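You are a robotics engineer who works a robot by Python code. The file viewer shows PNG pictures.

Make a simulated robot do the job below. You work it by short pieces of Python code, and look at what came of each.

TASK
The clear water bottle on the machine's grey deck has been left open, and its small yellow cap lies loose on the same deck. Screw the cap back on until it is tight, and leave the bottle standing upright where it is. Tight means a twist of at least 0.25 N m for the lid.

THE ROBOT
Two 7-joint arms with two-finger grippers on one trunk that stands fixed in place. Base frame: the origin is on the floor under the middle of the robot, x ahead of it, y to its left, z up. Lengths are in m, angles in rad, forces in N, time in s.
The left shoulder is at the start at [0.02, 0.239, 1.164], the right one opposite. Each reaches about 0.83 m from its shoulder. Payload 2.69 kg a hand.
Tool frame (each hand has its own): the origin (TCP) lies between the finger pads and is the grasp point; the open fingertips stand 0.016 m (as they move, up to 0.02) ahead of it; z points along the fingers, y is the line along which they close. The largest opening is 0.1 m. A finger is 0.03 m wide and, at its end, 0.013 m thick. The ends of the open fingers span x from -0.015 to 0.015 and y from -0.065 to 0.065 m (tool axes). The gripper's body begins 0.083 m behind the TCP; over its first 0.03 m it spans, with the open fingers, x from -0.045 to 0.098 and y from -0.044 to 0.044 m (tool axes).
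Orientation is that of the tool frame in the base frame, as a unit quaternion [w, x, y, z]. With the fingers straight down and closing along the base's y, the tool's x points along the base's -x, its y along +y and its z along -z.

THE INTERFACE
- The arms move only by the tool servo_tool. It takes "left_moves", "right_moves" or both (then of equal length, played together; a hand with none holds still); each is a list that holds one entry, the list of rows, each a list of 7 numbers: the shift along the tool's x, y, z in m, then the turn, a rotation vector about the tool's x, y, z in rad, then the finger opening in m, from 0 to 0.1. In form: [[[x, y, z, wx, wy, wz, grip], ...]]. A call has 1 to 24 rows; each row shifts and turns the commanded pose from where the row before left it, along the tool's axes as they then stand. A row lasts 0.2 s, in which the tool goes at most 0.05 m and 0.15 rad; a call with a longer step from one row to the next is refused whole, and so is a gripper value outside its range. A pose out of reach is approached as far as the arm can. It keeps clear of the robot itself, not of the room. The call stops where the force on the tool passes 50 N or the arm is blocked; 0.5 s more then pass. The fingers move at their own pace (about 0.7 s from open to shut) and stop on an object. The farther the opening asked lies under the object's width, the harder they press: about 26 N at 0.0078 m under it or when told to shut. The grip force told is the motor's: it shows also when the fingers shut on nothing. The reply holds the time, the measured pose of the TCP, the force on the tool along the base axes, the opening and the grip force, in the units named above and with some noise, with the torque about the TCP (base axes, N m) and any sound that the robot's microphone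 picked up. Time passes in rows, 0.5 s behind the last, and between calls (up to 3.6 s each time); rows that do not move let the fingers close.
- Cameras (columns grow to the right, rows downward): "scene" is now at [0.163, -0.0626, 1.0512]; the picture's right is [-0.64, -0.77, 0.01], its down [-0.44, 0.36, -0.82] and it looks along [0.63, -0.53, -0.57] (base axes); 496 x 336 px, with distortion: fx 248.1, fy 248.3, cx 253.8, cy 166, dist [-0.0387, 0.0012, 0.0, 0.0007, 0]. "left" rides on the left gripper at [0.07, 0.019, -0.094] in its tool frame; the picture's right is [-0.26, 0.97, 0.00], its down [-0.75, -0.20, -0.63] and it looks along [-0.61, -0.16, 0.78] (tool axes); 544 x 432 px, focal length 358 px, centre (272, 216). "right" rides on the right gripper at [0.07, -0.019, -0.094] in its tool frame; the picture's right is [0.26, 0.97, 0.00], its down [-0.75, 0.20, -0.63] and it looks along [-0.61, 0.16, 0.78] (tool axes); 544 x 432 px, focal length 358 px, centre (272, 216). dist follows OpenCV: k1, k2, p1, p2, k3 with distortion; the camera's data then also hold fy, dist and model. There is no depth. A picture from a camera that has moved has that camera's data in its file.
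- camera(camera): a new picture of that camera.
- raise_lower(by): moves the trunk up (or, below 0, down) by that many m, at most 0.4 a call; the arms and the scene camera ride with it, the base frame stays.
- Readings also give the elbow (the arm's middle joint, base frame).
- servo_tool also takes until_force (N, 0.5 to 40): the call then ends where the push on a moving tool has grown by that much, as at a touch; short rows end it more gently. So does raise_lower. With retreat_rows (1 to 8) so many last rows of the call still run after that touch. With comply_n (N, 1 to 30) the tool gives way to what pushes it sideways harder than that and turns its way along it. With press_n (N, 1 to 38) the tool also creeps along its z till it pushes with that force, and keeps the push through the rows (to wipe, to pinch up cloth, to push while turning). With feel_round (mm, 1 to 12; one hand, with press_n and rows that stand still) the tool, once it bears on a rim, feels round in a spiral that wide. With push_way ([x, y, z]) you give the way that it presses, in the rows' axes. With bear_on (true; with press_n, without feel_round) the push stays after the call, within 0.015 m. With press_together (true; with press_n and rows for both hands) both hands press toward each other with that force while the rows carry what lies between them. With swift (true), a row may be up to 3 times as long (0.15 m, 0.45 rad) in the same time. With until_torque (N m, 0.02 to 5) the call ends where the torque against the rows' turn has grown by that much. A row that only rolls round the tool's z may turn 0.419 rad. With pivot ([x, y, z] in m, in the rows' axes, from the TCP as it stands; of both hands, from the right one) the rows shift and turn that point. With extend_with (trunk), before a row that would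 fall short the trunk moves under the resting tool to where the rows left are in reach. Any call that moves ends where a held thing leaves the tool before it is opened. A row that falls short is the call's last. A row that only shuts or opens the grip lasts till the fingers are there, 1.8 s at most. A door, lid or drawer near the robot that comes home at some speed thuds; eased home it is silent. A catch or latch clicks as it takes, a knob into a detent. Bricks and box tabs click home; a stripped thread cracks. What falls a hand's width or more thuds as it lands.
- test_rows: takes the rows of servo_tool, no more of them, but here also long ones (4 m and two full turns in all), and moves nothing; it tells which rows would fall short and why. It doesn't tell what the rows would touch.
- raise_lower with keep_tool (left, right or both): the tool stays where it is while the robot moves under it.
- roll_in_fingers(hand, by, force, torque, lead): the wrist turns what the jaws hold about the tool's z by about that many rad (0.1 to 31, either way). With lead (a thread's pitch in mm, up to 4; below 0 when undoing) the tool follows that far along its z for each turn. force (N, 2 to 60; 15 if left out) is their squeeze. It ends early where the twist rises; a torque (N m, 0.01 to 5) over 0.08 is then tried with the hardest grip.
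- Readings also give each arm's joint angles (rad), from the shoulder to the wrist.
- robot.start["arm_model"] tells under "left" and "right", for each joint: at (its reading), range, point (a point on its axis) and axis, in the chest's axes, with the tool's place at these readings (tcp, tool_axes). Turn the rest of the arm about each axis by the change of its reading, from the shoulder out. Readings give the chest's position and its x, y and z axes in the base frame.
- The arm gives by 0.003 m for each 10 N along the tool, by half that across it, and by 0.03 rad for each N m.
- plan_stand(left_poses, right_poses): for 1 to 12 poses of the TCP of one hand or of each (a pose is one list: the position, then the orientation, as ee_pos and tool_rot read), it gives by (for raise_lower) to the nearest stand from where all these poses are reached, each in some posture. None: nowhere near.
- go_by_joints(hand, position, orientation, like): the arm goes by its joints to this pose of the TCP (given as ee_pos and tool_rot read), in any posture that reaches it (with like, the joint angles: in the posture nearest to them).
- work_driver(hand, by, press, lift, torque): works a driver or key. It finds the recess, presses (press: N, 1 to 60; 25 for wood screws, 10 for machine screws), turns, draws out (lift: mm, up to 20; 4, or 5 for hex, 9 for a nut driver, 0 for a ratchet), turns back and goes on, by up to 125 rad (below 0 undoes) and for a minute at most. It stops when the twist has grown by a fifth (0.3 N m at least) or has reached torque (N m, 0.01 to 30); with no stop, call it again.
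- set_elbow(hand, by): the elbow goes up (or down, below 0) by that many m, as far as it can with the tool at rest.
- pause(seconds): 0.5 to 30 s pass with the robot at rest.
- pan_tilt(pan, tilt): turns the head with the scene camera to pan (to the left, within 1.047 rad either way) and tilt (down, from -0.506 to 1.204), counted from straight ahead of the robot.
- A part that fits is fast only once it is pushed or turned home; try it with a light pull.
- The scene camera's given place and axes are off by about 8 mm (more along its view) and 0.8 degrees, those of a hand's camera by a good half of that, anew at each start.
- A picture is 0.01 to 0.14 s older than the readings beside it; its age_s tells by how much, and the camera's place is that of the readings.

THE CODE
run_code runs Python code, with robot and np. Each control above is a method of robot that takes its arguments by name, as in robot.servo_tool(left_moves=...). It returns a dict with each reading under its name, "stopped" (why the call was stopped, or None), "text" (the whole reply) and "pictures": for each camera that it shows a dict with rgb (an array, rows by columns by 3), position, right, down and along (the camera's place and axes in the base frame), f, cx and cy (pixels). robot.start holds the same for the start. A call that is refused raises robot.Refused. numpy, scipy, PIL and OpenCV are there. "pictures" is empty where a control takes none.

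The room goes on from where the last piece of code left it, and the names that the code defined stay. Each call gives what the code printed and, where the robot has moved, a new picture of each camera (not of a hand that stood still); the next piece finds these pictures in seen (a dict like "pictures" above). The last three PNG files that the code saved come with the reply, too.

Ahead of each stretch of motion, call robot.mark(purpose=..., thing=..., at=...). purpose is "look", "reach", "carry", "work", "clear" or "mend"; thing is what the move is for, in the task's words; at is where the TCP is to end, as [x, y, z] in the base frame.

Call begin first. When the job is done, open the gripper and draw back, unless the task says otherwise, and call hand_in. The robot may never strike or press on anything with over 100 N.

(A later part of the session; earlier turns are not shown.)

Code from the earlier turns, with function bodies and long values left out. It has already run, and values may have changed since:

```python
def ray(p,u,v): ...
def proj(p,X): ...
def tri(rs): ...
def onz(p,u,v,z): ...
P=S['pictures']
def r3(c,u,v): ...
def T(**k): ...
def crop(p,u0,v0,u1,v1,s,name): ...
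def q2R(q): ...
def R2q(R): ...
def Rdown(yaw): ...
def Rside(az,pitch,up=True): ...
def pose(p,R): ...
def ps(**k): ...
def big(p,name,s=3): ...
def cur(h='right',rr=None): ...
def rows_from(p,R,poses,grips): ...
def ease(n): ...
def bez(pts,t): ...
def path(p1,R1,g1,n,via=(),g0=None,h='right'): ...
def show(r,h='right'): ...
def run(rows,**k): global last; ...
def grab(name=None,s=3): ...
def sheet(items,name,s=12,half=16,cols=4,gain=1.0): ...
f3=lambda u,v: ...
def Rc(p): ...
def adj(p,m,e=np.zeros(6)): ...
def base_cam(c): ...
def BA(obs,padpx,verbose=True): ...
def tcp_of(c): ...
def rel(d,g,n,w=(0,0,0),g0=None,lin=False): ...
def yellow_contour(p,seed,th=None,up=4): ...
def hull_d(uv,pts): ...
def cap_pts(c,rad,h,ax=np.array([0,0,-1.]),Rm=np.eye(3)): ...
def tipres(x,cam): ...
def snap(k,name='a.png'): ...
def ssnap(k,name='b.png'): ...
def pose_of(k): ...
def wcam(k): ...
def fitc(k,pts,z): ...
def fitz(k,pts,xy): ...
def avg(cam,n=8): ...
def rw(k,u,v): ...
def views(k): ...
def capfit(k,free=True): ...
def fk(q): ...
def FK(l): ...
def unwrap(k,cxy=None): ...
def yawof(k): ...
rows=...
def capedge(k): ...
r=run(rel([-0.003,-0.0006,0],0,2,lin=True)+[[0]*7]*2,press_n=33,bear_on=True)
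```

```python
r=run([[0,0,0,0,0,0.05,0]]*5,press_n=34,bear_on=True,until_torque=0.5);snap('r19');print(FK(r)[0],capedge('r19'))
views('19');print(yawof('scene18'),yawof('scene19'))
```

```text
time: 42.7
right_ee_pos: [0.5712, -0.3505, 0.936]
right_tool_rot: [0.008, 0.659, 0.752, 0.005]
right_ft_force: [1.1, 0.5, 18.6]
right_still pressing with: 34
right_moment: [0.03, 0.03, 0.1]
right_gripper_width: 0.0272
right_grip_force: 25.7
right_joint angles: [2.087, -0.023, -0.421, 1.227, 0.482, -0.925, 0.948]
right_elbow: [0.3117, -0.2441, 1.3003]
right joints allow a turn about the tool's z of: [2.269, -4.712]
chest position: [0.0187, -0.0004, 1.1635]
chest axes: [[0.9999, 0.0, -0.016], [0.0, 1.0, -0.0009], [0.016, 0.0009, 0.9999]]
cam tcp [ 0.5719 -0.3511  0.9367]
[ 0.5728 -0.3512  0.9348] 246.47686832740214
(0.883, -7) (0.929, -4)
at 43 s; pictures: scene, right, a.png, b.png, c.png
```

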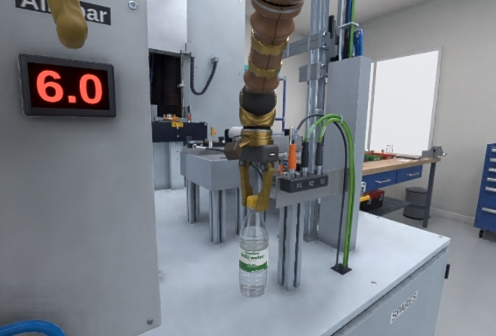

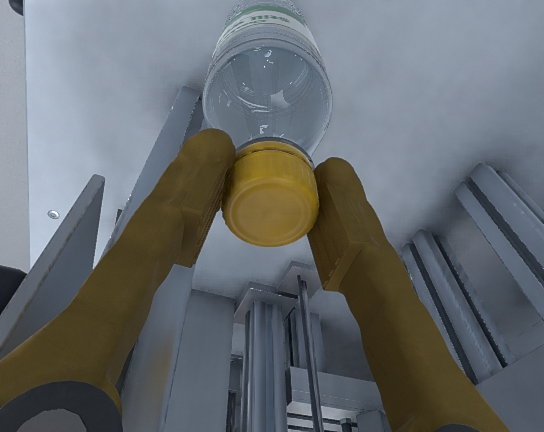

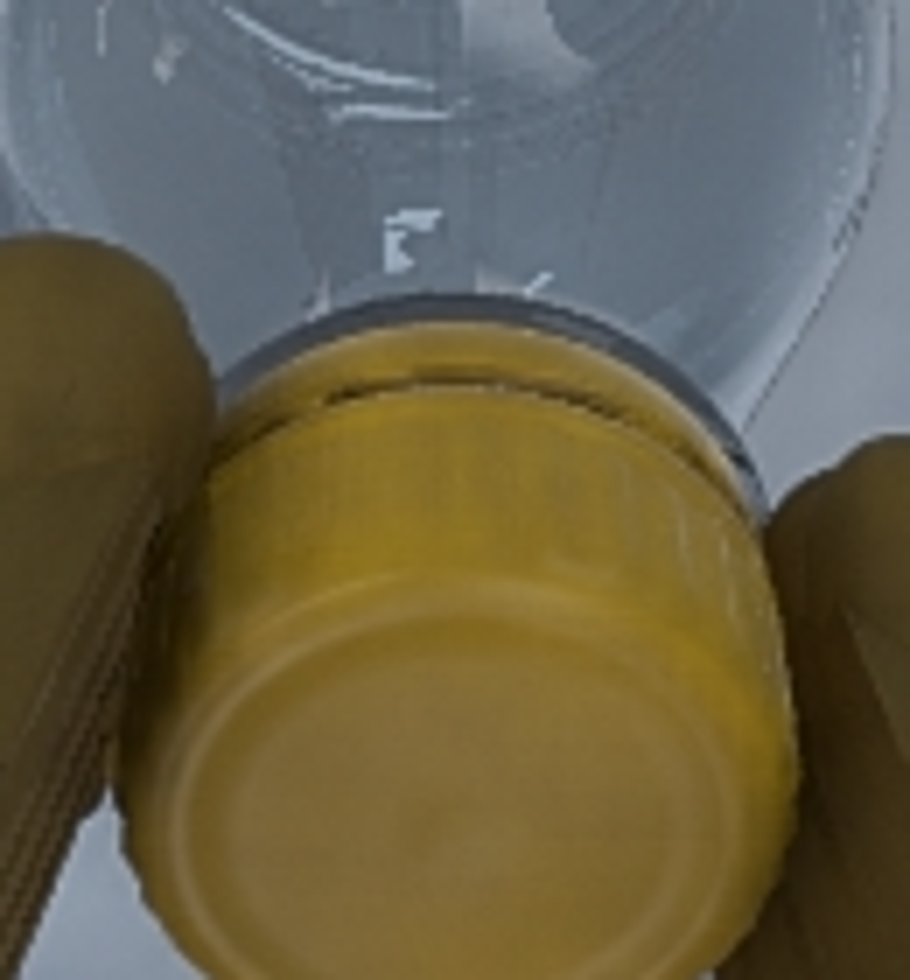

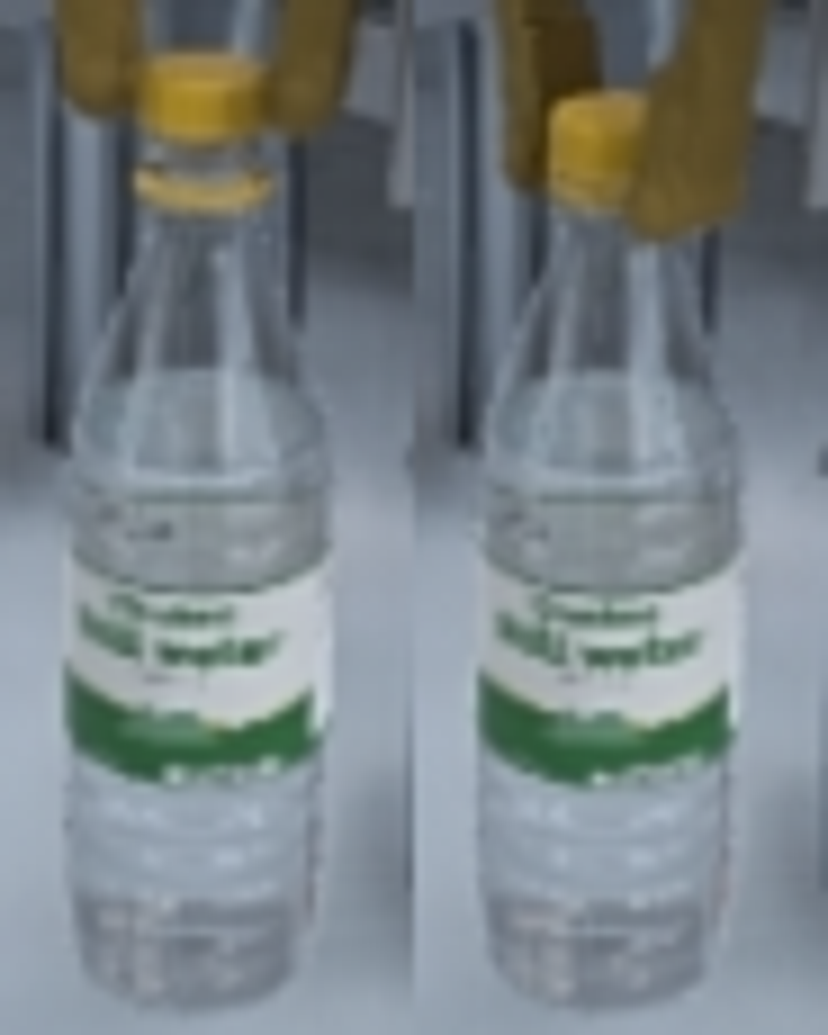

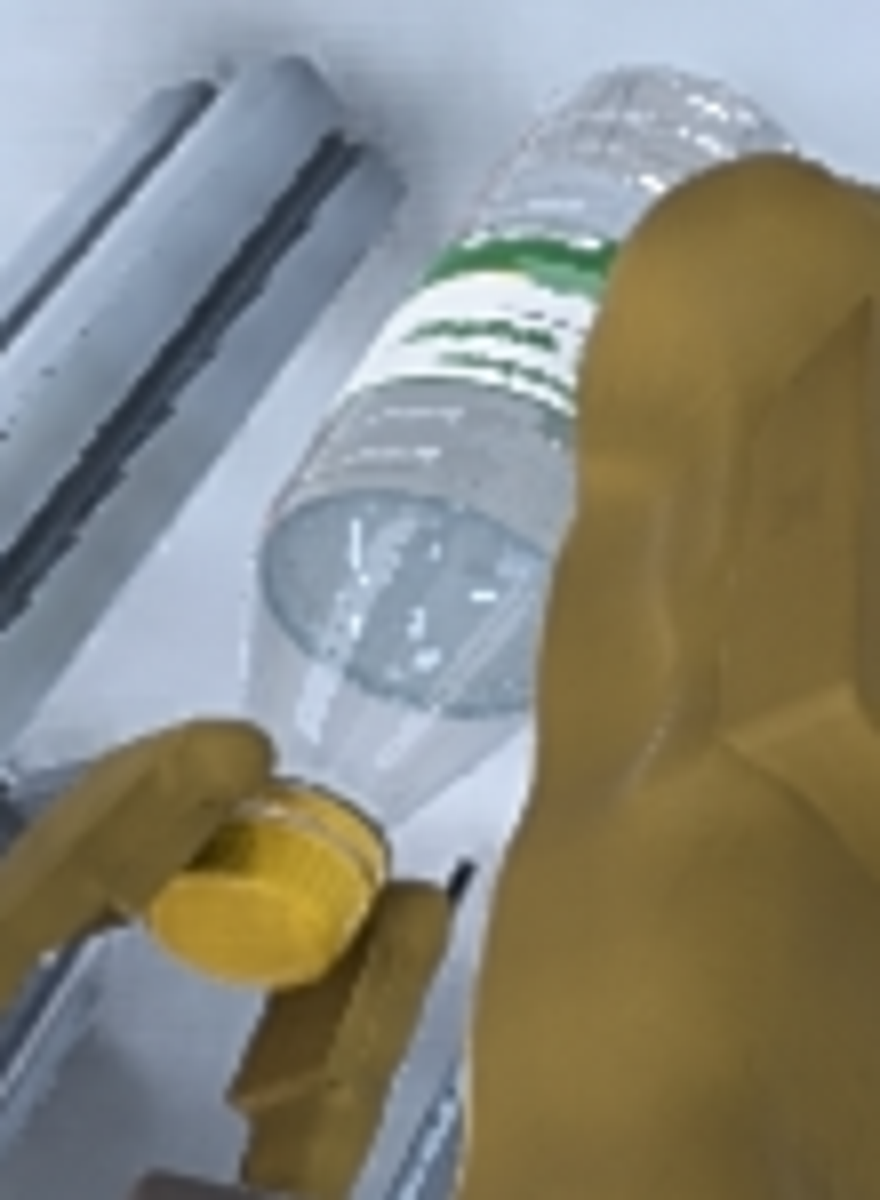

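```python
snap('r20');print(capedge('r20'))
P['scene20']=avg('scene',4);crop(P['scene20'],210,110,320,230,10,'b.png')
```

```text
cam tcp [ 0.5719 -0.3511  0.9367]
246.51307189542484
at 43 s; pictures: a.png, b.png
```

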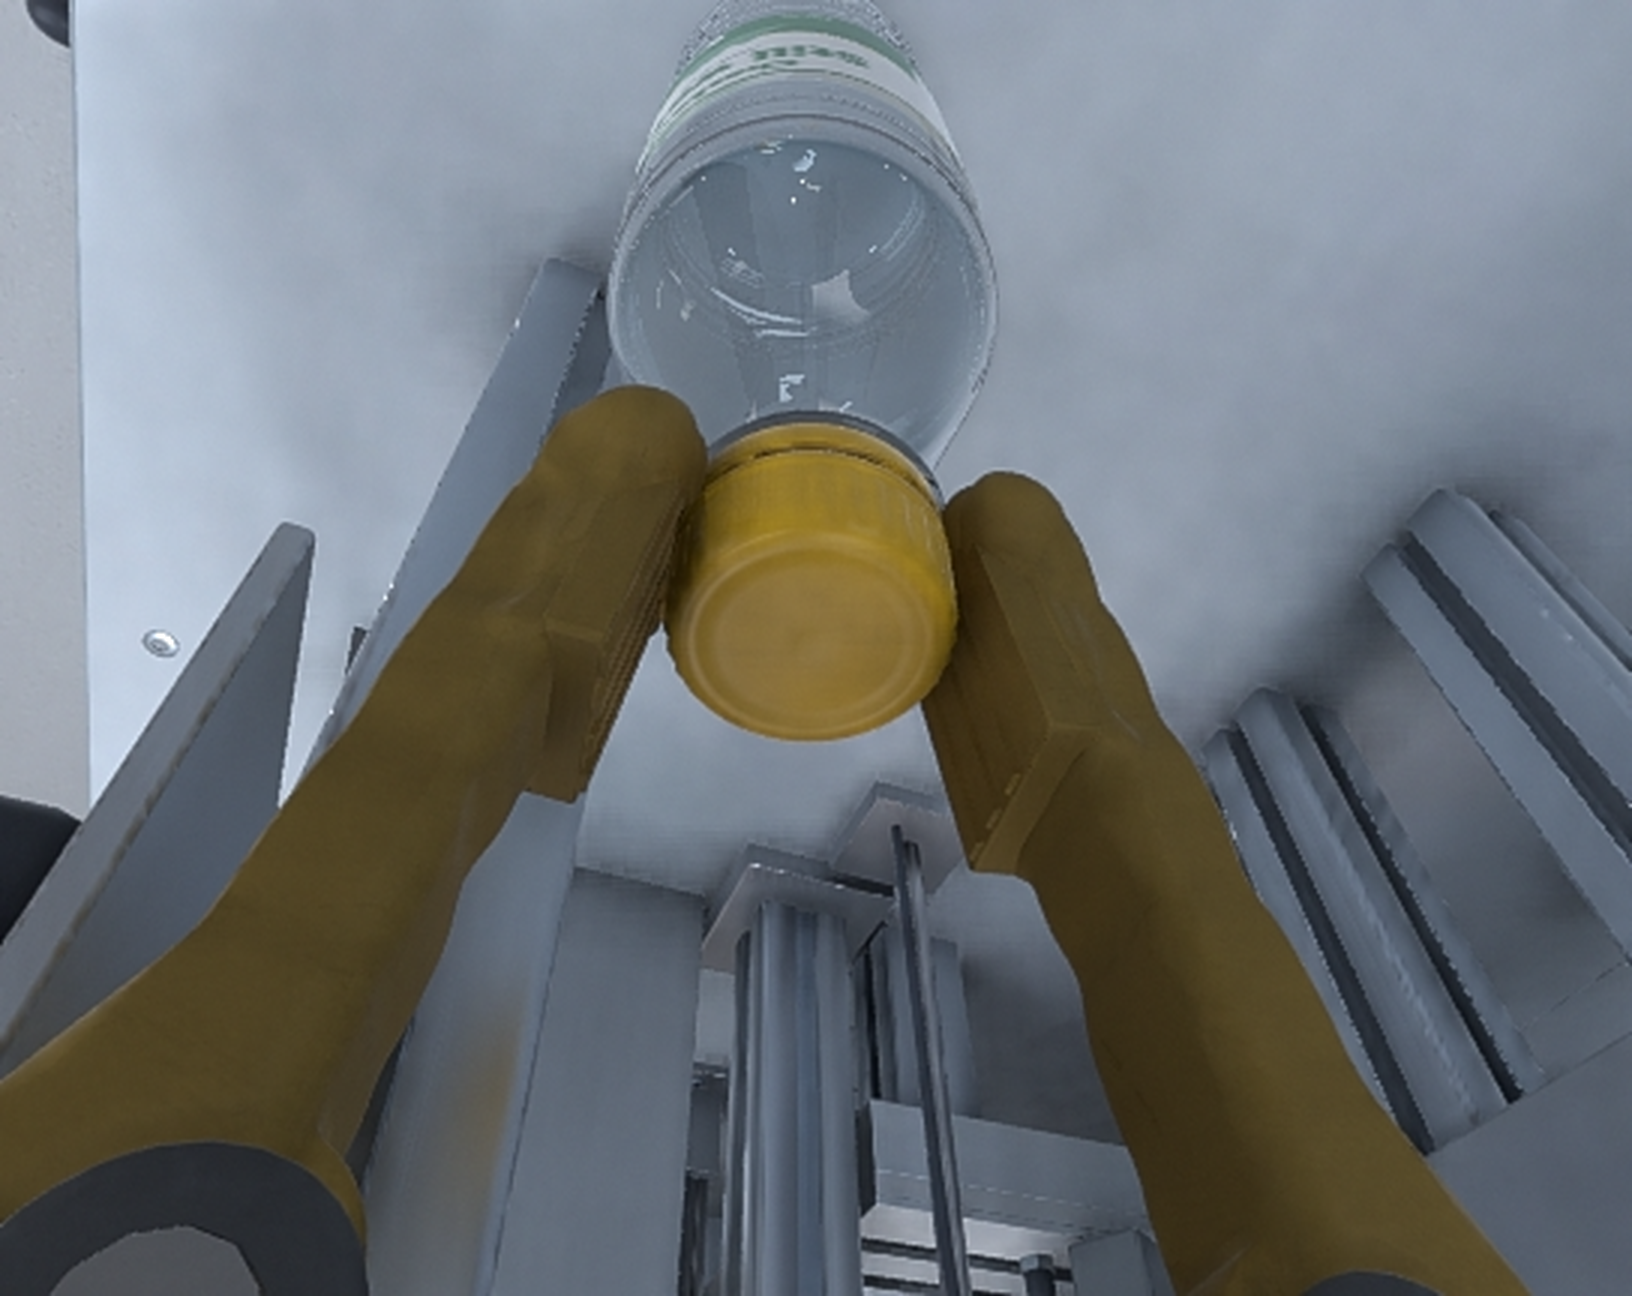

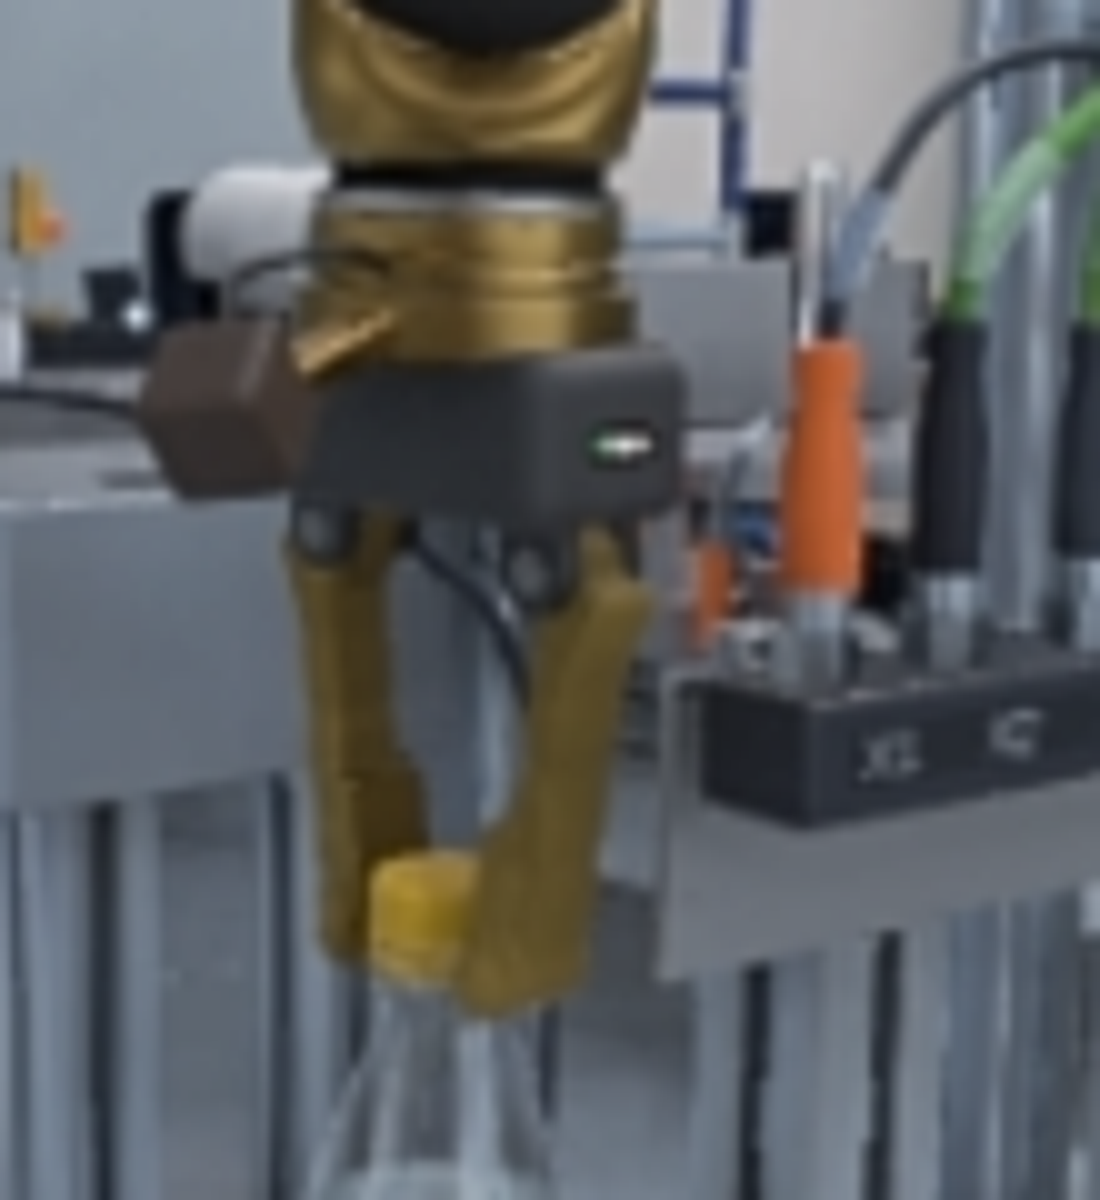

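```python
robot.mark(purpose="mend",thing="yellow cap",at=[0.572,-0.350,0.950])
r=run([[0]*7]*3,press_n=1.5);snap('r21');print(FK(r)[0],capedge('r21'))
```

```text
time: 43.5
right_ee_pos: [0.5708, -0.3512, 0.9347]
right_tool_rot: [0.005, 0.663, 0.749, 0.004]
right_ft_force: [1.1, 0.1, 2.7]
right_mean force: [1.04, -0.19, 8.25]
right_moment: [-0.04, -0.1, 0.01]
right_gripper_width: 0.0268
right_grip_force: 26.3
right_joint angles: [2.093, -0.024, -0.422, 1.237, 0.483, -0.927, 0.955]
right_elbow: [0.3115, -0.2423, 1.3028]
right joints allow a turn about the tool's z of: [2.269, -4.712]
chest position: [0.0208, 0.001, 1.1625]
chest axes: [[0.9999, 0.0, -0.0173], [0.0, 1.0, -0.0001], [0.0173, 0.0001, 0.9999]]
cam tcp [ 0.5716 -0.3501  0.9353]
[ 0.5702 -0.3512  0.9358] 249.46560846560845
at 44 s; pictures: scene, a.png
```

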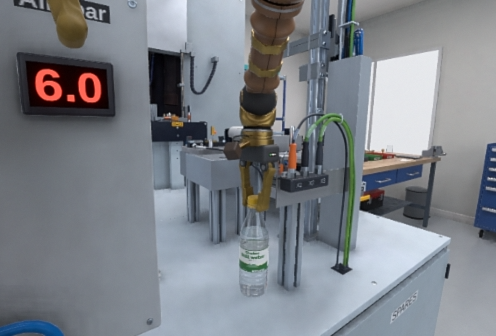

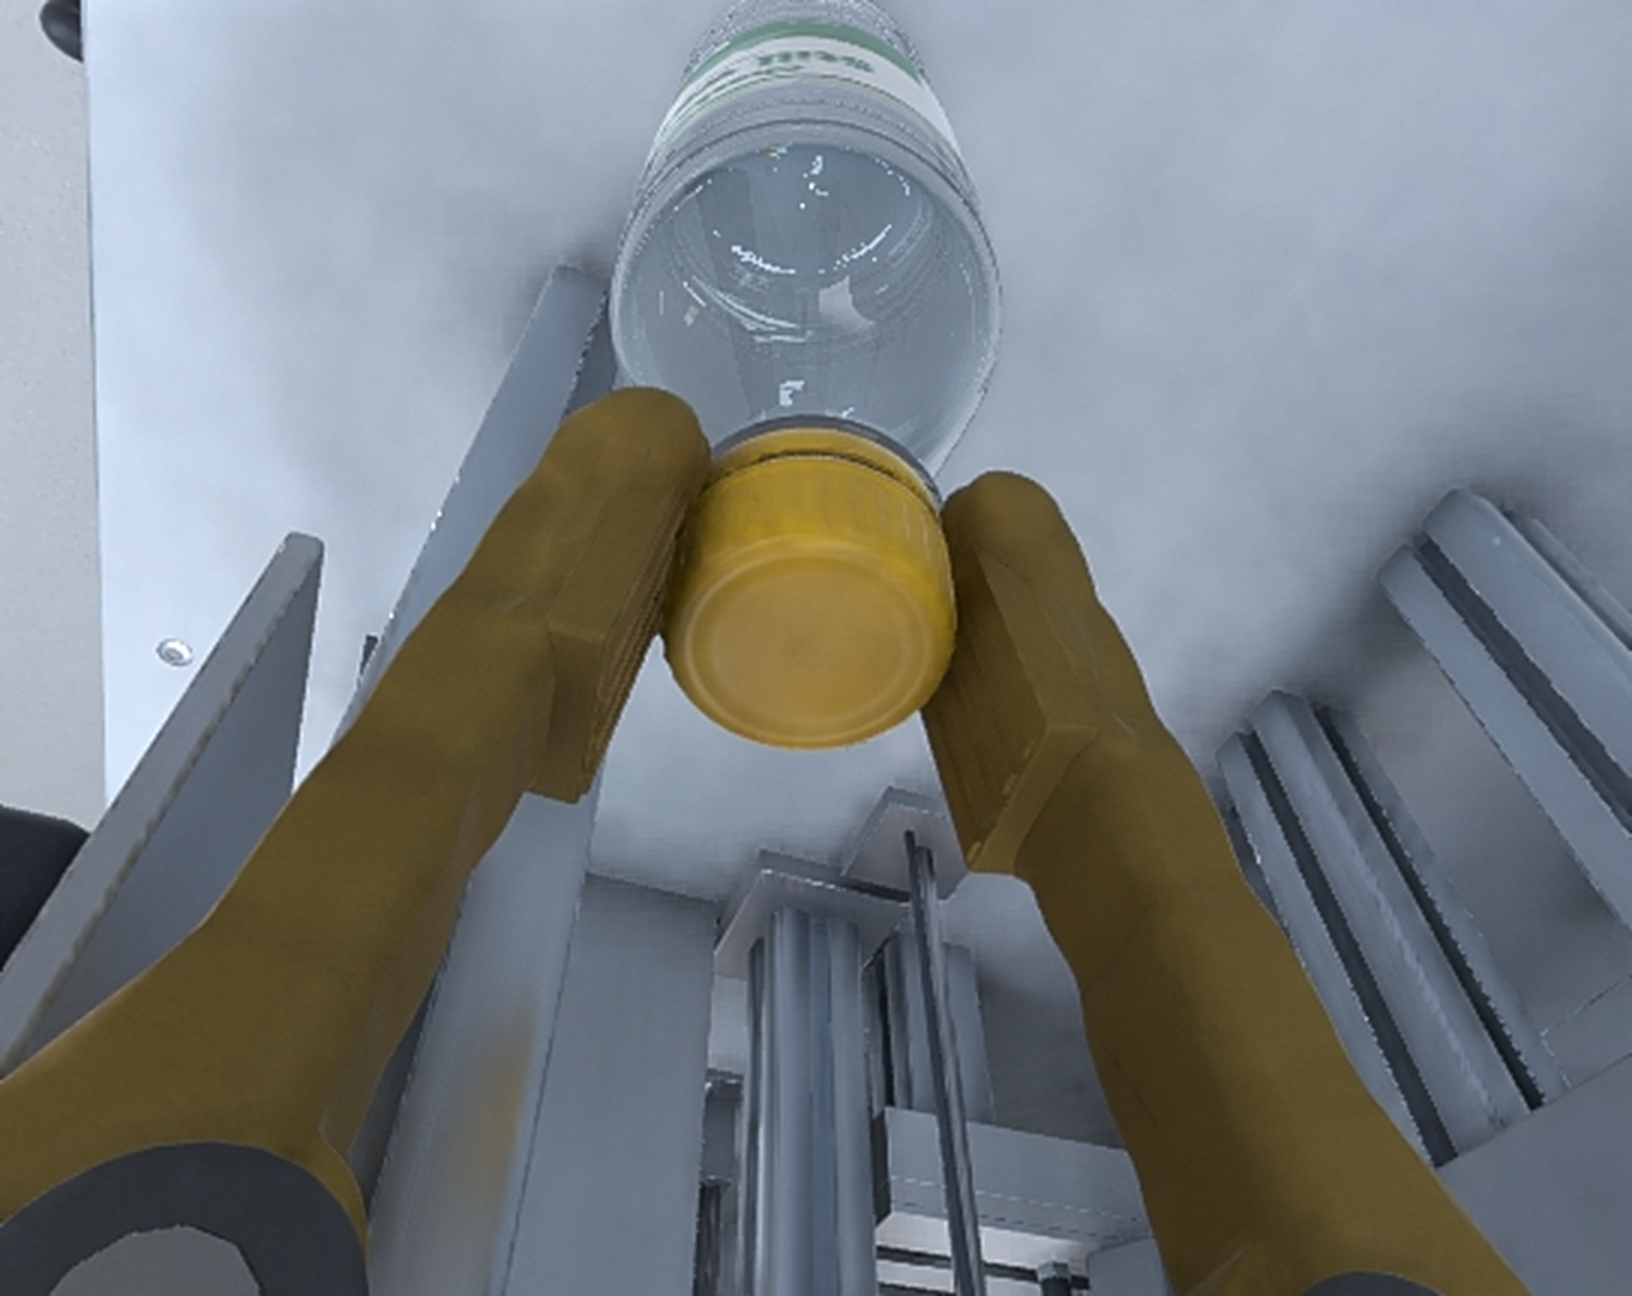

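```python
rows=rel([0.0012,0.0003,0.0005],0.040,1)+[[0,0,0,0,0,0,0.040]]+rel([0.0012,0.0007,0.0145],0.040,4,w=(0,0,0.3))
r=run(rows);snap('r22');views('22');print(FK(r)[0],capfit('r22'),capedge('r22'),yawof('scene22'))
```

```text
time: 45.7
right_ee_pos: [0.5712, -0.3504, 0.9487]
right_tool_rot: [0.0, 0.544, 0.839, 0.003]
right_ft_force: [0.6, -0.6, 0.3]
right_moment: [0.01, -0.03, -0.02]
right_gripper_width: 0.0404
right_grip_force: 0.1
right_joint angles: [2.124, 0.01, -0.372, 1.22, 0.396, -0.951, 0.709]
right_elbow: [0.3104, -0.2492, 1.3085]
right joints allow a turn about the tool's z of: [2.443, -4.363]
chest position: [0.0209, 0.0008, 1.1626]
chest axes: [[0.9998, 0.0, -0.0174], [0.0, 1.0, 0.0001], [0.0174, -0.0001, 0.9998]]
cam tcp [ 0.5715 -0.3504  0.9505]
[ 0.5718 -0.3508  0.9492] (array([-0.0022,  0.001 ,  0.0221]), np.float64(0.3941438469572183)) 223.41359773371104 (0.924, -4)
at 46 s; pictures: scene, right, a.png, b.png, c.png
```

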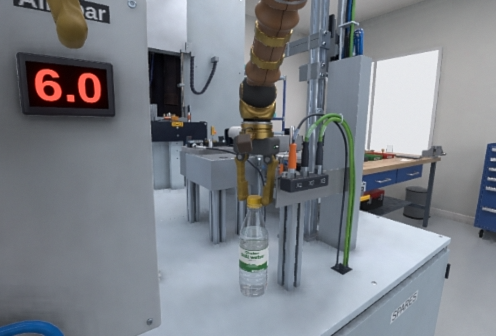

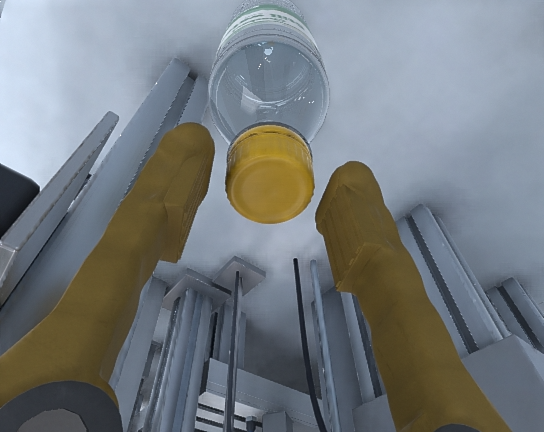

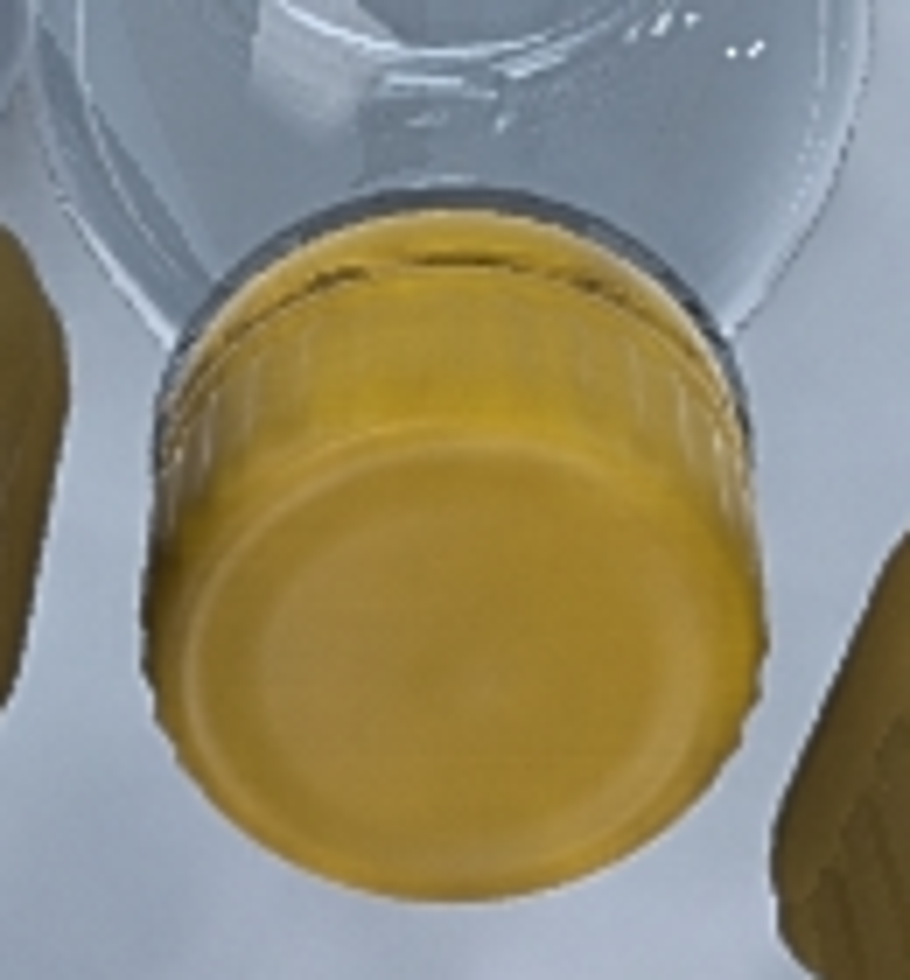

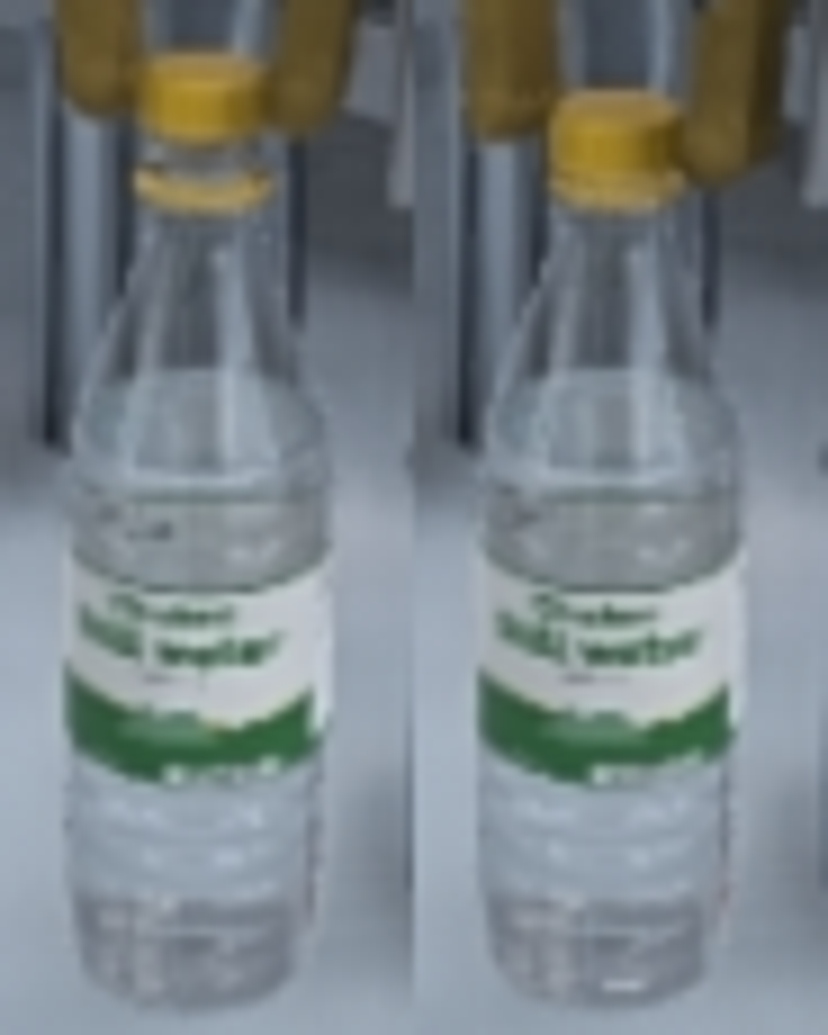

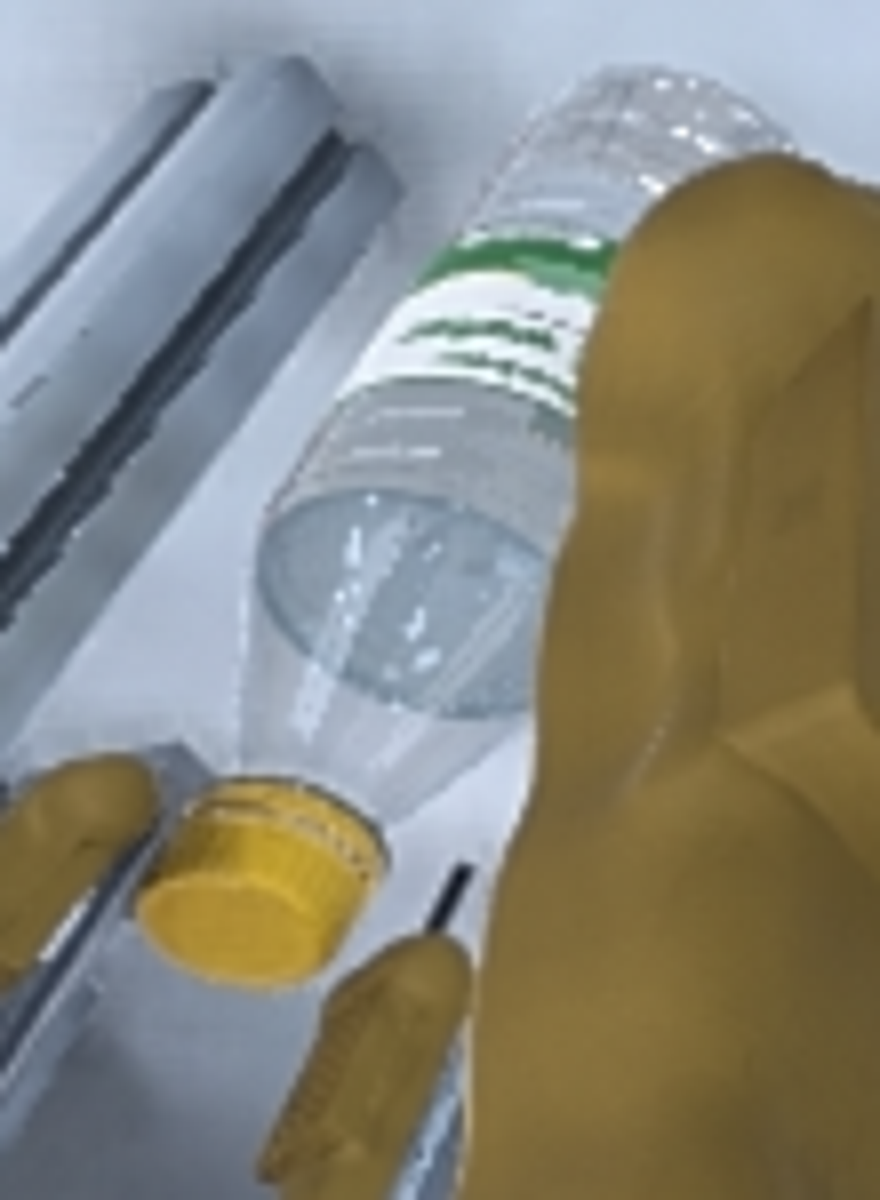

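```python
robot.mark(purpose="work",thing="yellow cap",at=[0.572,-0.350,0.949])
r=run([[0,0,0,0,0,0,0]]);snap('r23');print(capedge('r23'))
r=run(rel([-0.0015,-0.0003,-0.006],0,3,lin=True))
r=run([[0]*7]*2,press_n=24);snap('r24');print(capedge('r24'))
if abs(capedge('r24')-capedge('r23'))<1.5 and r['right_ft_force'][2]>18:
    r=run([[0,0,0,0,0,0.04,0]]*3);snap('r25');print(capedge('r25'));views('25');print(yawof('scene25'))
```

```text
time: 46.5
right_ee_pos: [0.5715, -0.3503, 0.9488]
right_tool_rot: [0.0, 0.544, 0.839, 0.004]
right_ft_force: [-0.7, -1.0, 1.0]
right_mean force: [-0.07, -0.22, 0.63]
right_moment: [0.03, -0.02, 0.02]
right_gripper_width: 0.0315
right_grip_force: 26.0
right_joint angles: [2.121, 0.01, -0.372, 1.215, 0.394, -0.955, 0.71]
right_elbow: [0.3115, -0.2501, 1.3102]
right joints allow a turn about the tool's z of: [2.443, -4.363]
chest position: [0.0208, 0.0009, 1.1626]
chest axes: [[0.9999, 0.0, -0.0173], [0.0, 1.0, 0.0], [0.0173, 0.0, 0.9999]]
cam tcp [ 0.5718 -0.3505  0.9495]
224.36421725239617
time: 47.4
right_ee_pos: [0.5711, -0.3501, 0.9488]
right_tool_rot: [0.002, 0.544, 0.839, 0.004]
right_ft_force: [1.0, -0.6, 10.8]
right_moment: [0.03, 0.09, 0.0]
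right_gripper_width: 0.0315
right_grip_force: 25.7
right_joint angles: [2.121, 0.01, -0.37, 1.216, 0.394, -0.949, 0.709]
right_elbow: [0.3115, -0.2501, 1.3102]
right joints allow a turn about the tool's z of: [2.443, -4.363]
chest position: [0.02, 0.0016, 1.163]
chest axes: [[0.9999, 0.0, -0.0166], [0.0, 1.0, -0.0004], [0.0166, 0.0004, 0.9999]]
time: 48.1
right_ee_pos: [0.5713, -0.3501, 0.9487]
right_tool_rot: [0.004, 0.543, 0.84, 0.003]
right_ft_force: [-0.6, -0.6, 21.9]
right_mean force: [0.74, -0.5, 17.05]
right_moment: [0.0, 0.16, -0.04]
right_gripper_width: 0.0315
right_grip_force: 26.0
right_joint angles: [2.117, 0.01, -0.372, 1.211, 0.394, -0.949, 0.71]
right_elbow: [0.3117, -0.25, 1.3098]
right joints allow a turn about the tool's z of: [2.443, -4.363]
chest position: [0.0196, 0.0002, 1.1642]
chest axes: [[0.9999, 0.0, -0.0156], [0.0, 1.0, -0.0009], [0.0156, 0.0009, 0.9999]]
cam tcp [ 0.5731 -0.3499  0.9491]
224.36708860759492
time: 49.1
right_ee_pos: [0.5716, -0.3501, 0.948]
right_tool_rot: [0.005, 0.587, 0.809, 0.003]
right_ft_force: [-1.6, -0.1, 23.6]
right_moment: [-0.01, 0.09, 0.17]
right_gripper_width: 0.0315
right_grip_force: 26.1
right_joint angles: [2.114, -0.005, -0.391, 1.218, 0.421, -0.948, 0.806]
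right_elbow: [0.3108, -0.2504, 1.3074]
right joints allow a turn about the tool's z of: [2.443, -4.538]
chest position: [0.0194, 0.0003, 1.164]
chest axes: [[0.9999, 0.0, -0.0155], [0.0, 1.0, -0.001], [0.0155, 0.001, 0.9999]]
cam tcp [ 0.5724 -0.349   0.9488]
224.34129692832764
(0.884, 2)
at 49 s; pictures: scene, right, a.png, b.png, c.png
```

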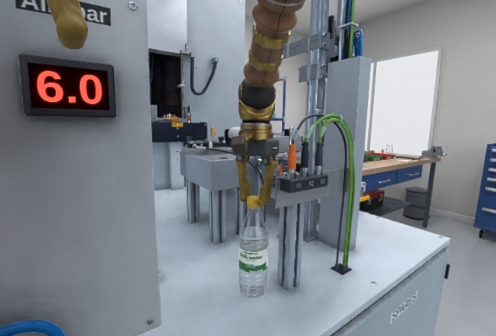

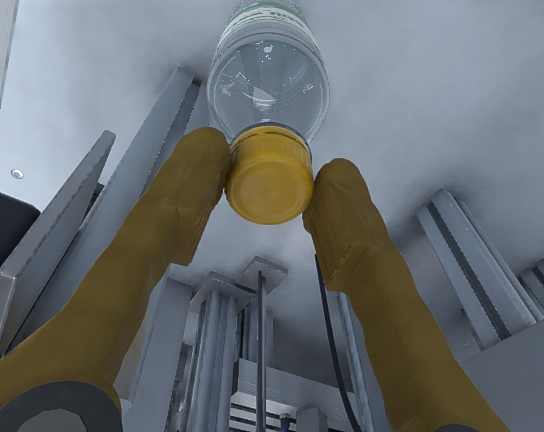

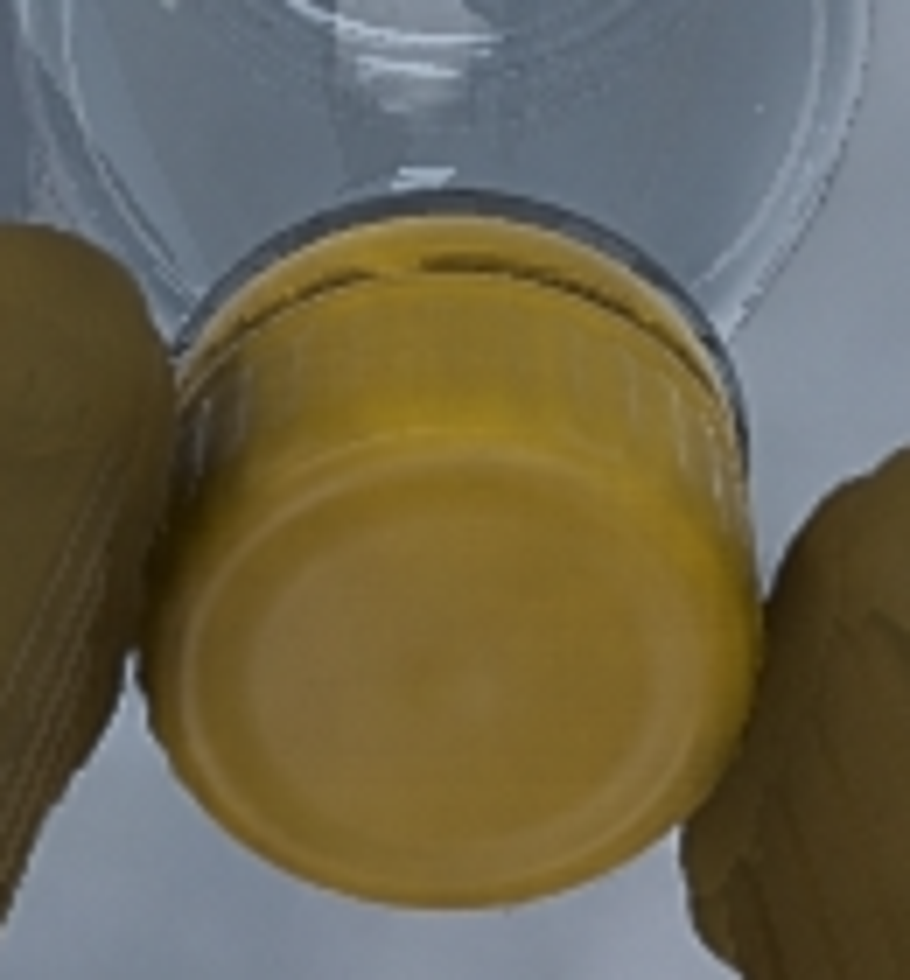

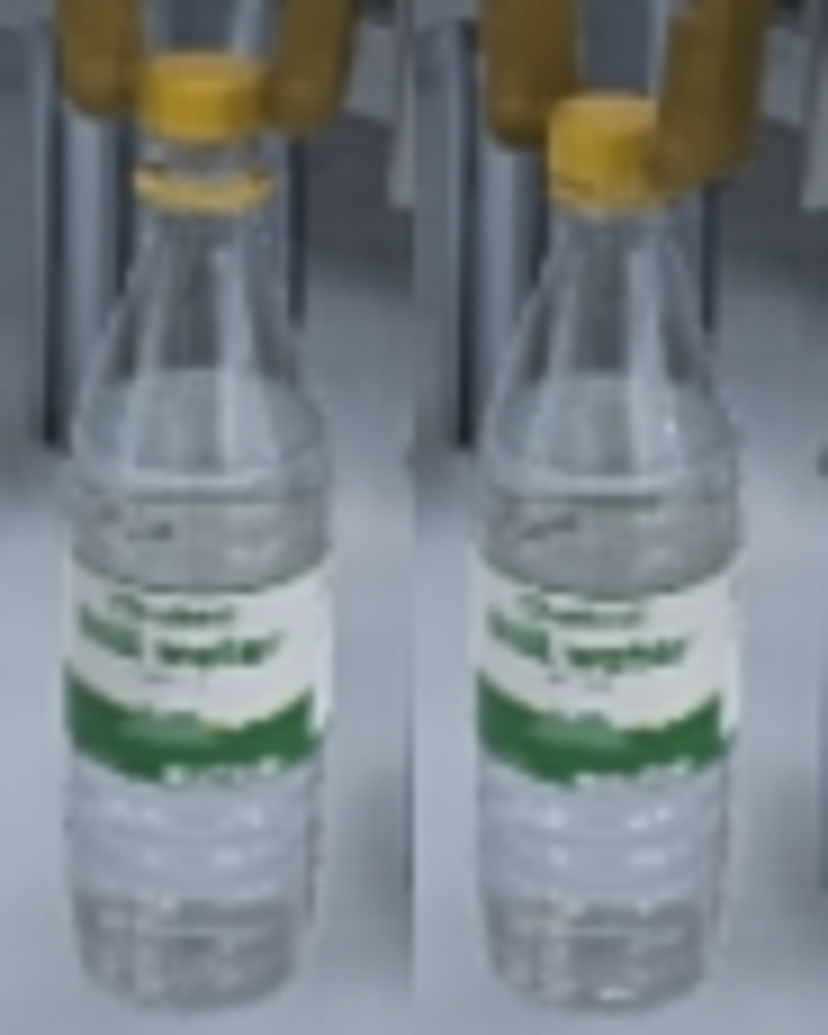

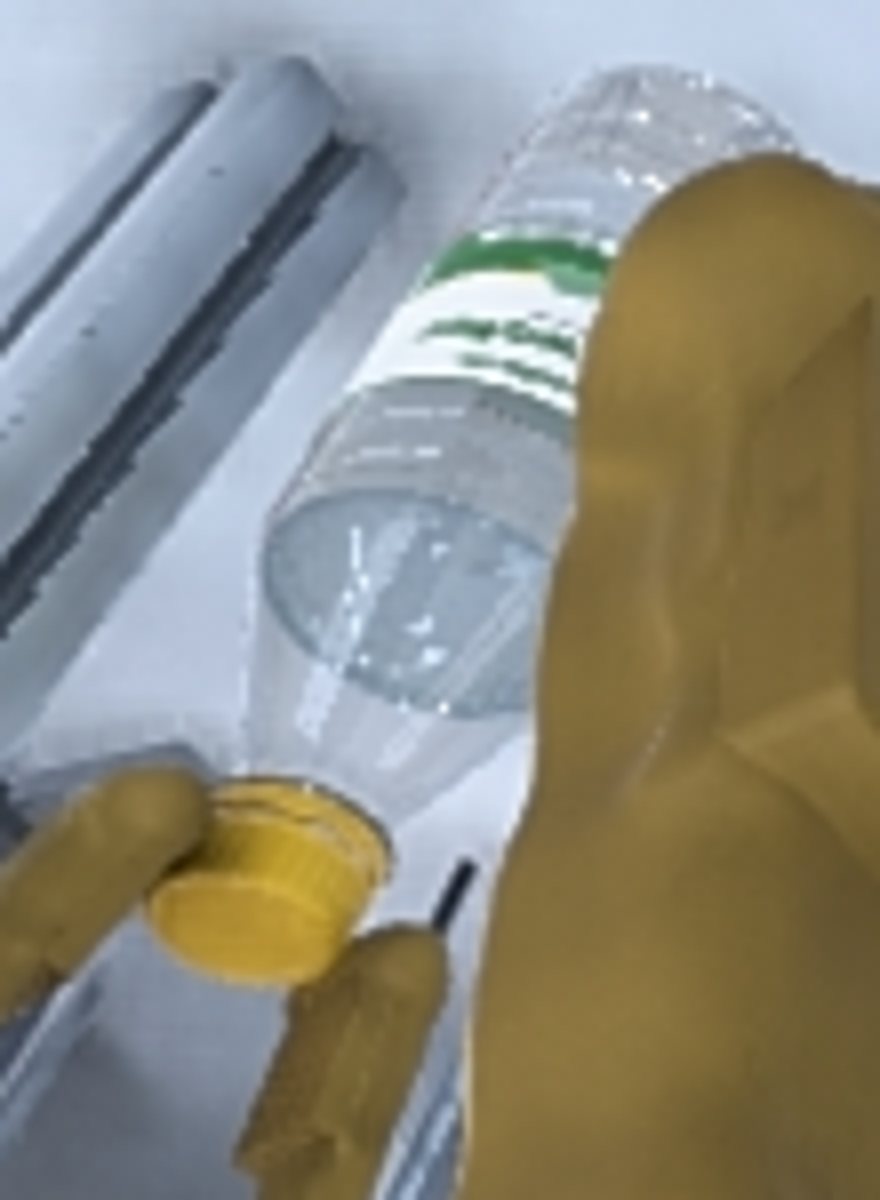

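```python
r=run(rel([0.0012,0.0002,-0.010],0,3,lin=True));print(capedge('r25'))
robot.mark(purpose="look",thing="room for the left arm to hold the water bottle",at=[float(v) for v in r['right_ee_pos']])
last=robot.pan_tilt(pan=0.55,tilt=0.0);print(last['text'])
ssnap('sceneL','a.png');P['l26']=avg('left',2)
```

```text
time: 50.2
right_ee_pos: [0.5719, -0.3505, 0.9344]
right_tool_rot: [0.003, 0.592, 0.806, 0.002]
right_ft_force: [-0.7, -0.3, 15.2]
right_moment: [0.01, 0.07, 0.01]
right_gripper_width: 0.0269
right_grip_force: 25.9
right_joint angles: [2.089, -0.002, -0.386, 1.215, 0.426, -0.929, 0.812]
right_elbow: [0.314, -0.2521, 1.3013]
right joints allow a turn about the tool's z of: [2.443, -4.538]
chest position: [0.0198, 0.0, 1.1639]
chest axes: [[0.9999, 0.0, -0.0158], [0.0, 1.0, -0.0007], [0.0158, 0.0007, 0.9999]]
224.34129692832764
time: 52.0
left_ee_pos: [0.3635, 0.004, 1.1547]
left_tool_rot: [0.0, -0.001, 1.0, 0.0]
left_ft_force: [-0.3, 1.3, 0.0]
left_moment: [-0.04, 0.0, -0.02]
left_gripper_width: 0.1002
left_grip_force: 0.0
left_joint angles: [2.236, 0.262, 1.449, 1.731, 2.196, 1.539, -1.724]
left_elbow: [0.2735, 0.2956, 1.3591]
right_ee_pos: [0.5719, -0.3506, 0.9344]
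right_tool_rot: [0.003, 0.592, 0.806, 0.002]
right_ft_force: [-2.1, -0.6, 16.5]
right_moment: [0.02, 0.08, 0.0]
right_gripper_width: 0.0269
right_grip_force: 26.0
right_joint angles: [2.089, -0.002, -0.386, 1.216, 0.426, -0.929, 0.812]
right_elbow: [0.314, -0.2521, 1.3013]
trunk travel left (down, up): [-0.391, 0.299]
chest position: [0.02, -0.0001, 1.164]
chest axes: [[0.9999, 0.0, -0.016], [0.0, 1.0, -0.0006], [0.016, 0.0006, 0.9999]]
head pan, tilt: [0.548, 0.0]
at 52 s; pictures: scene, right, a.png
```

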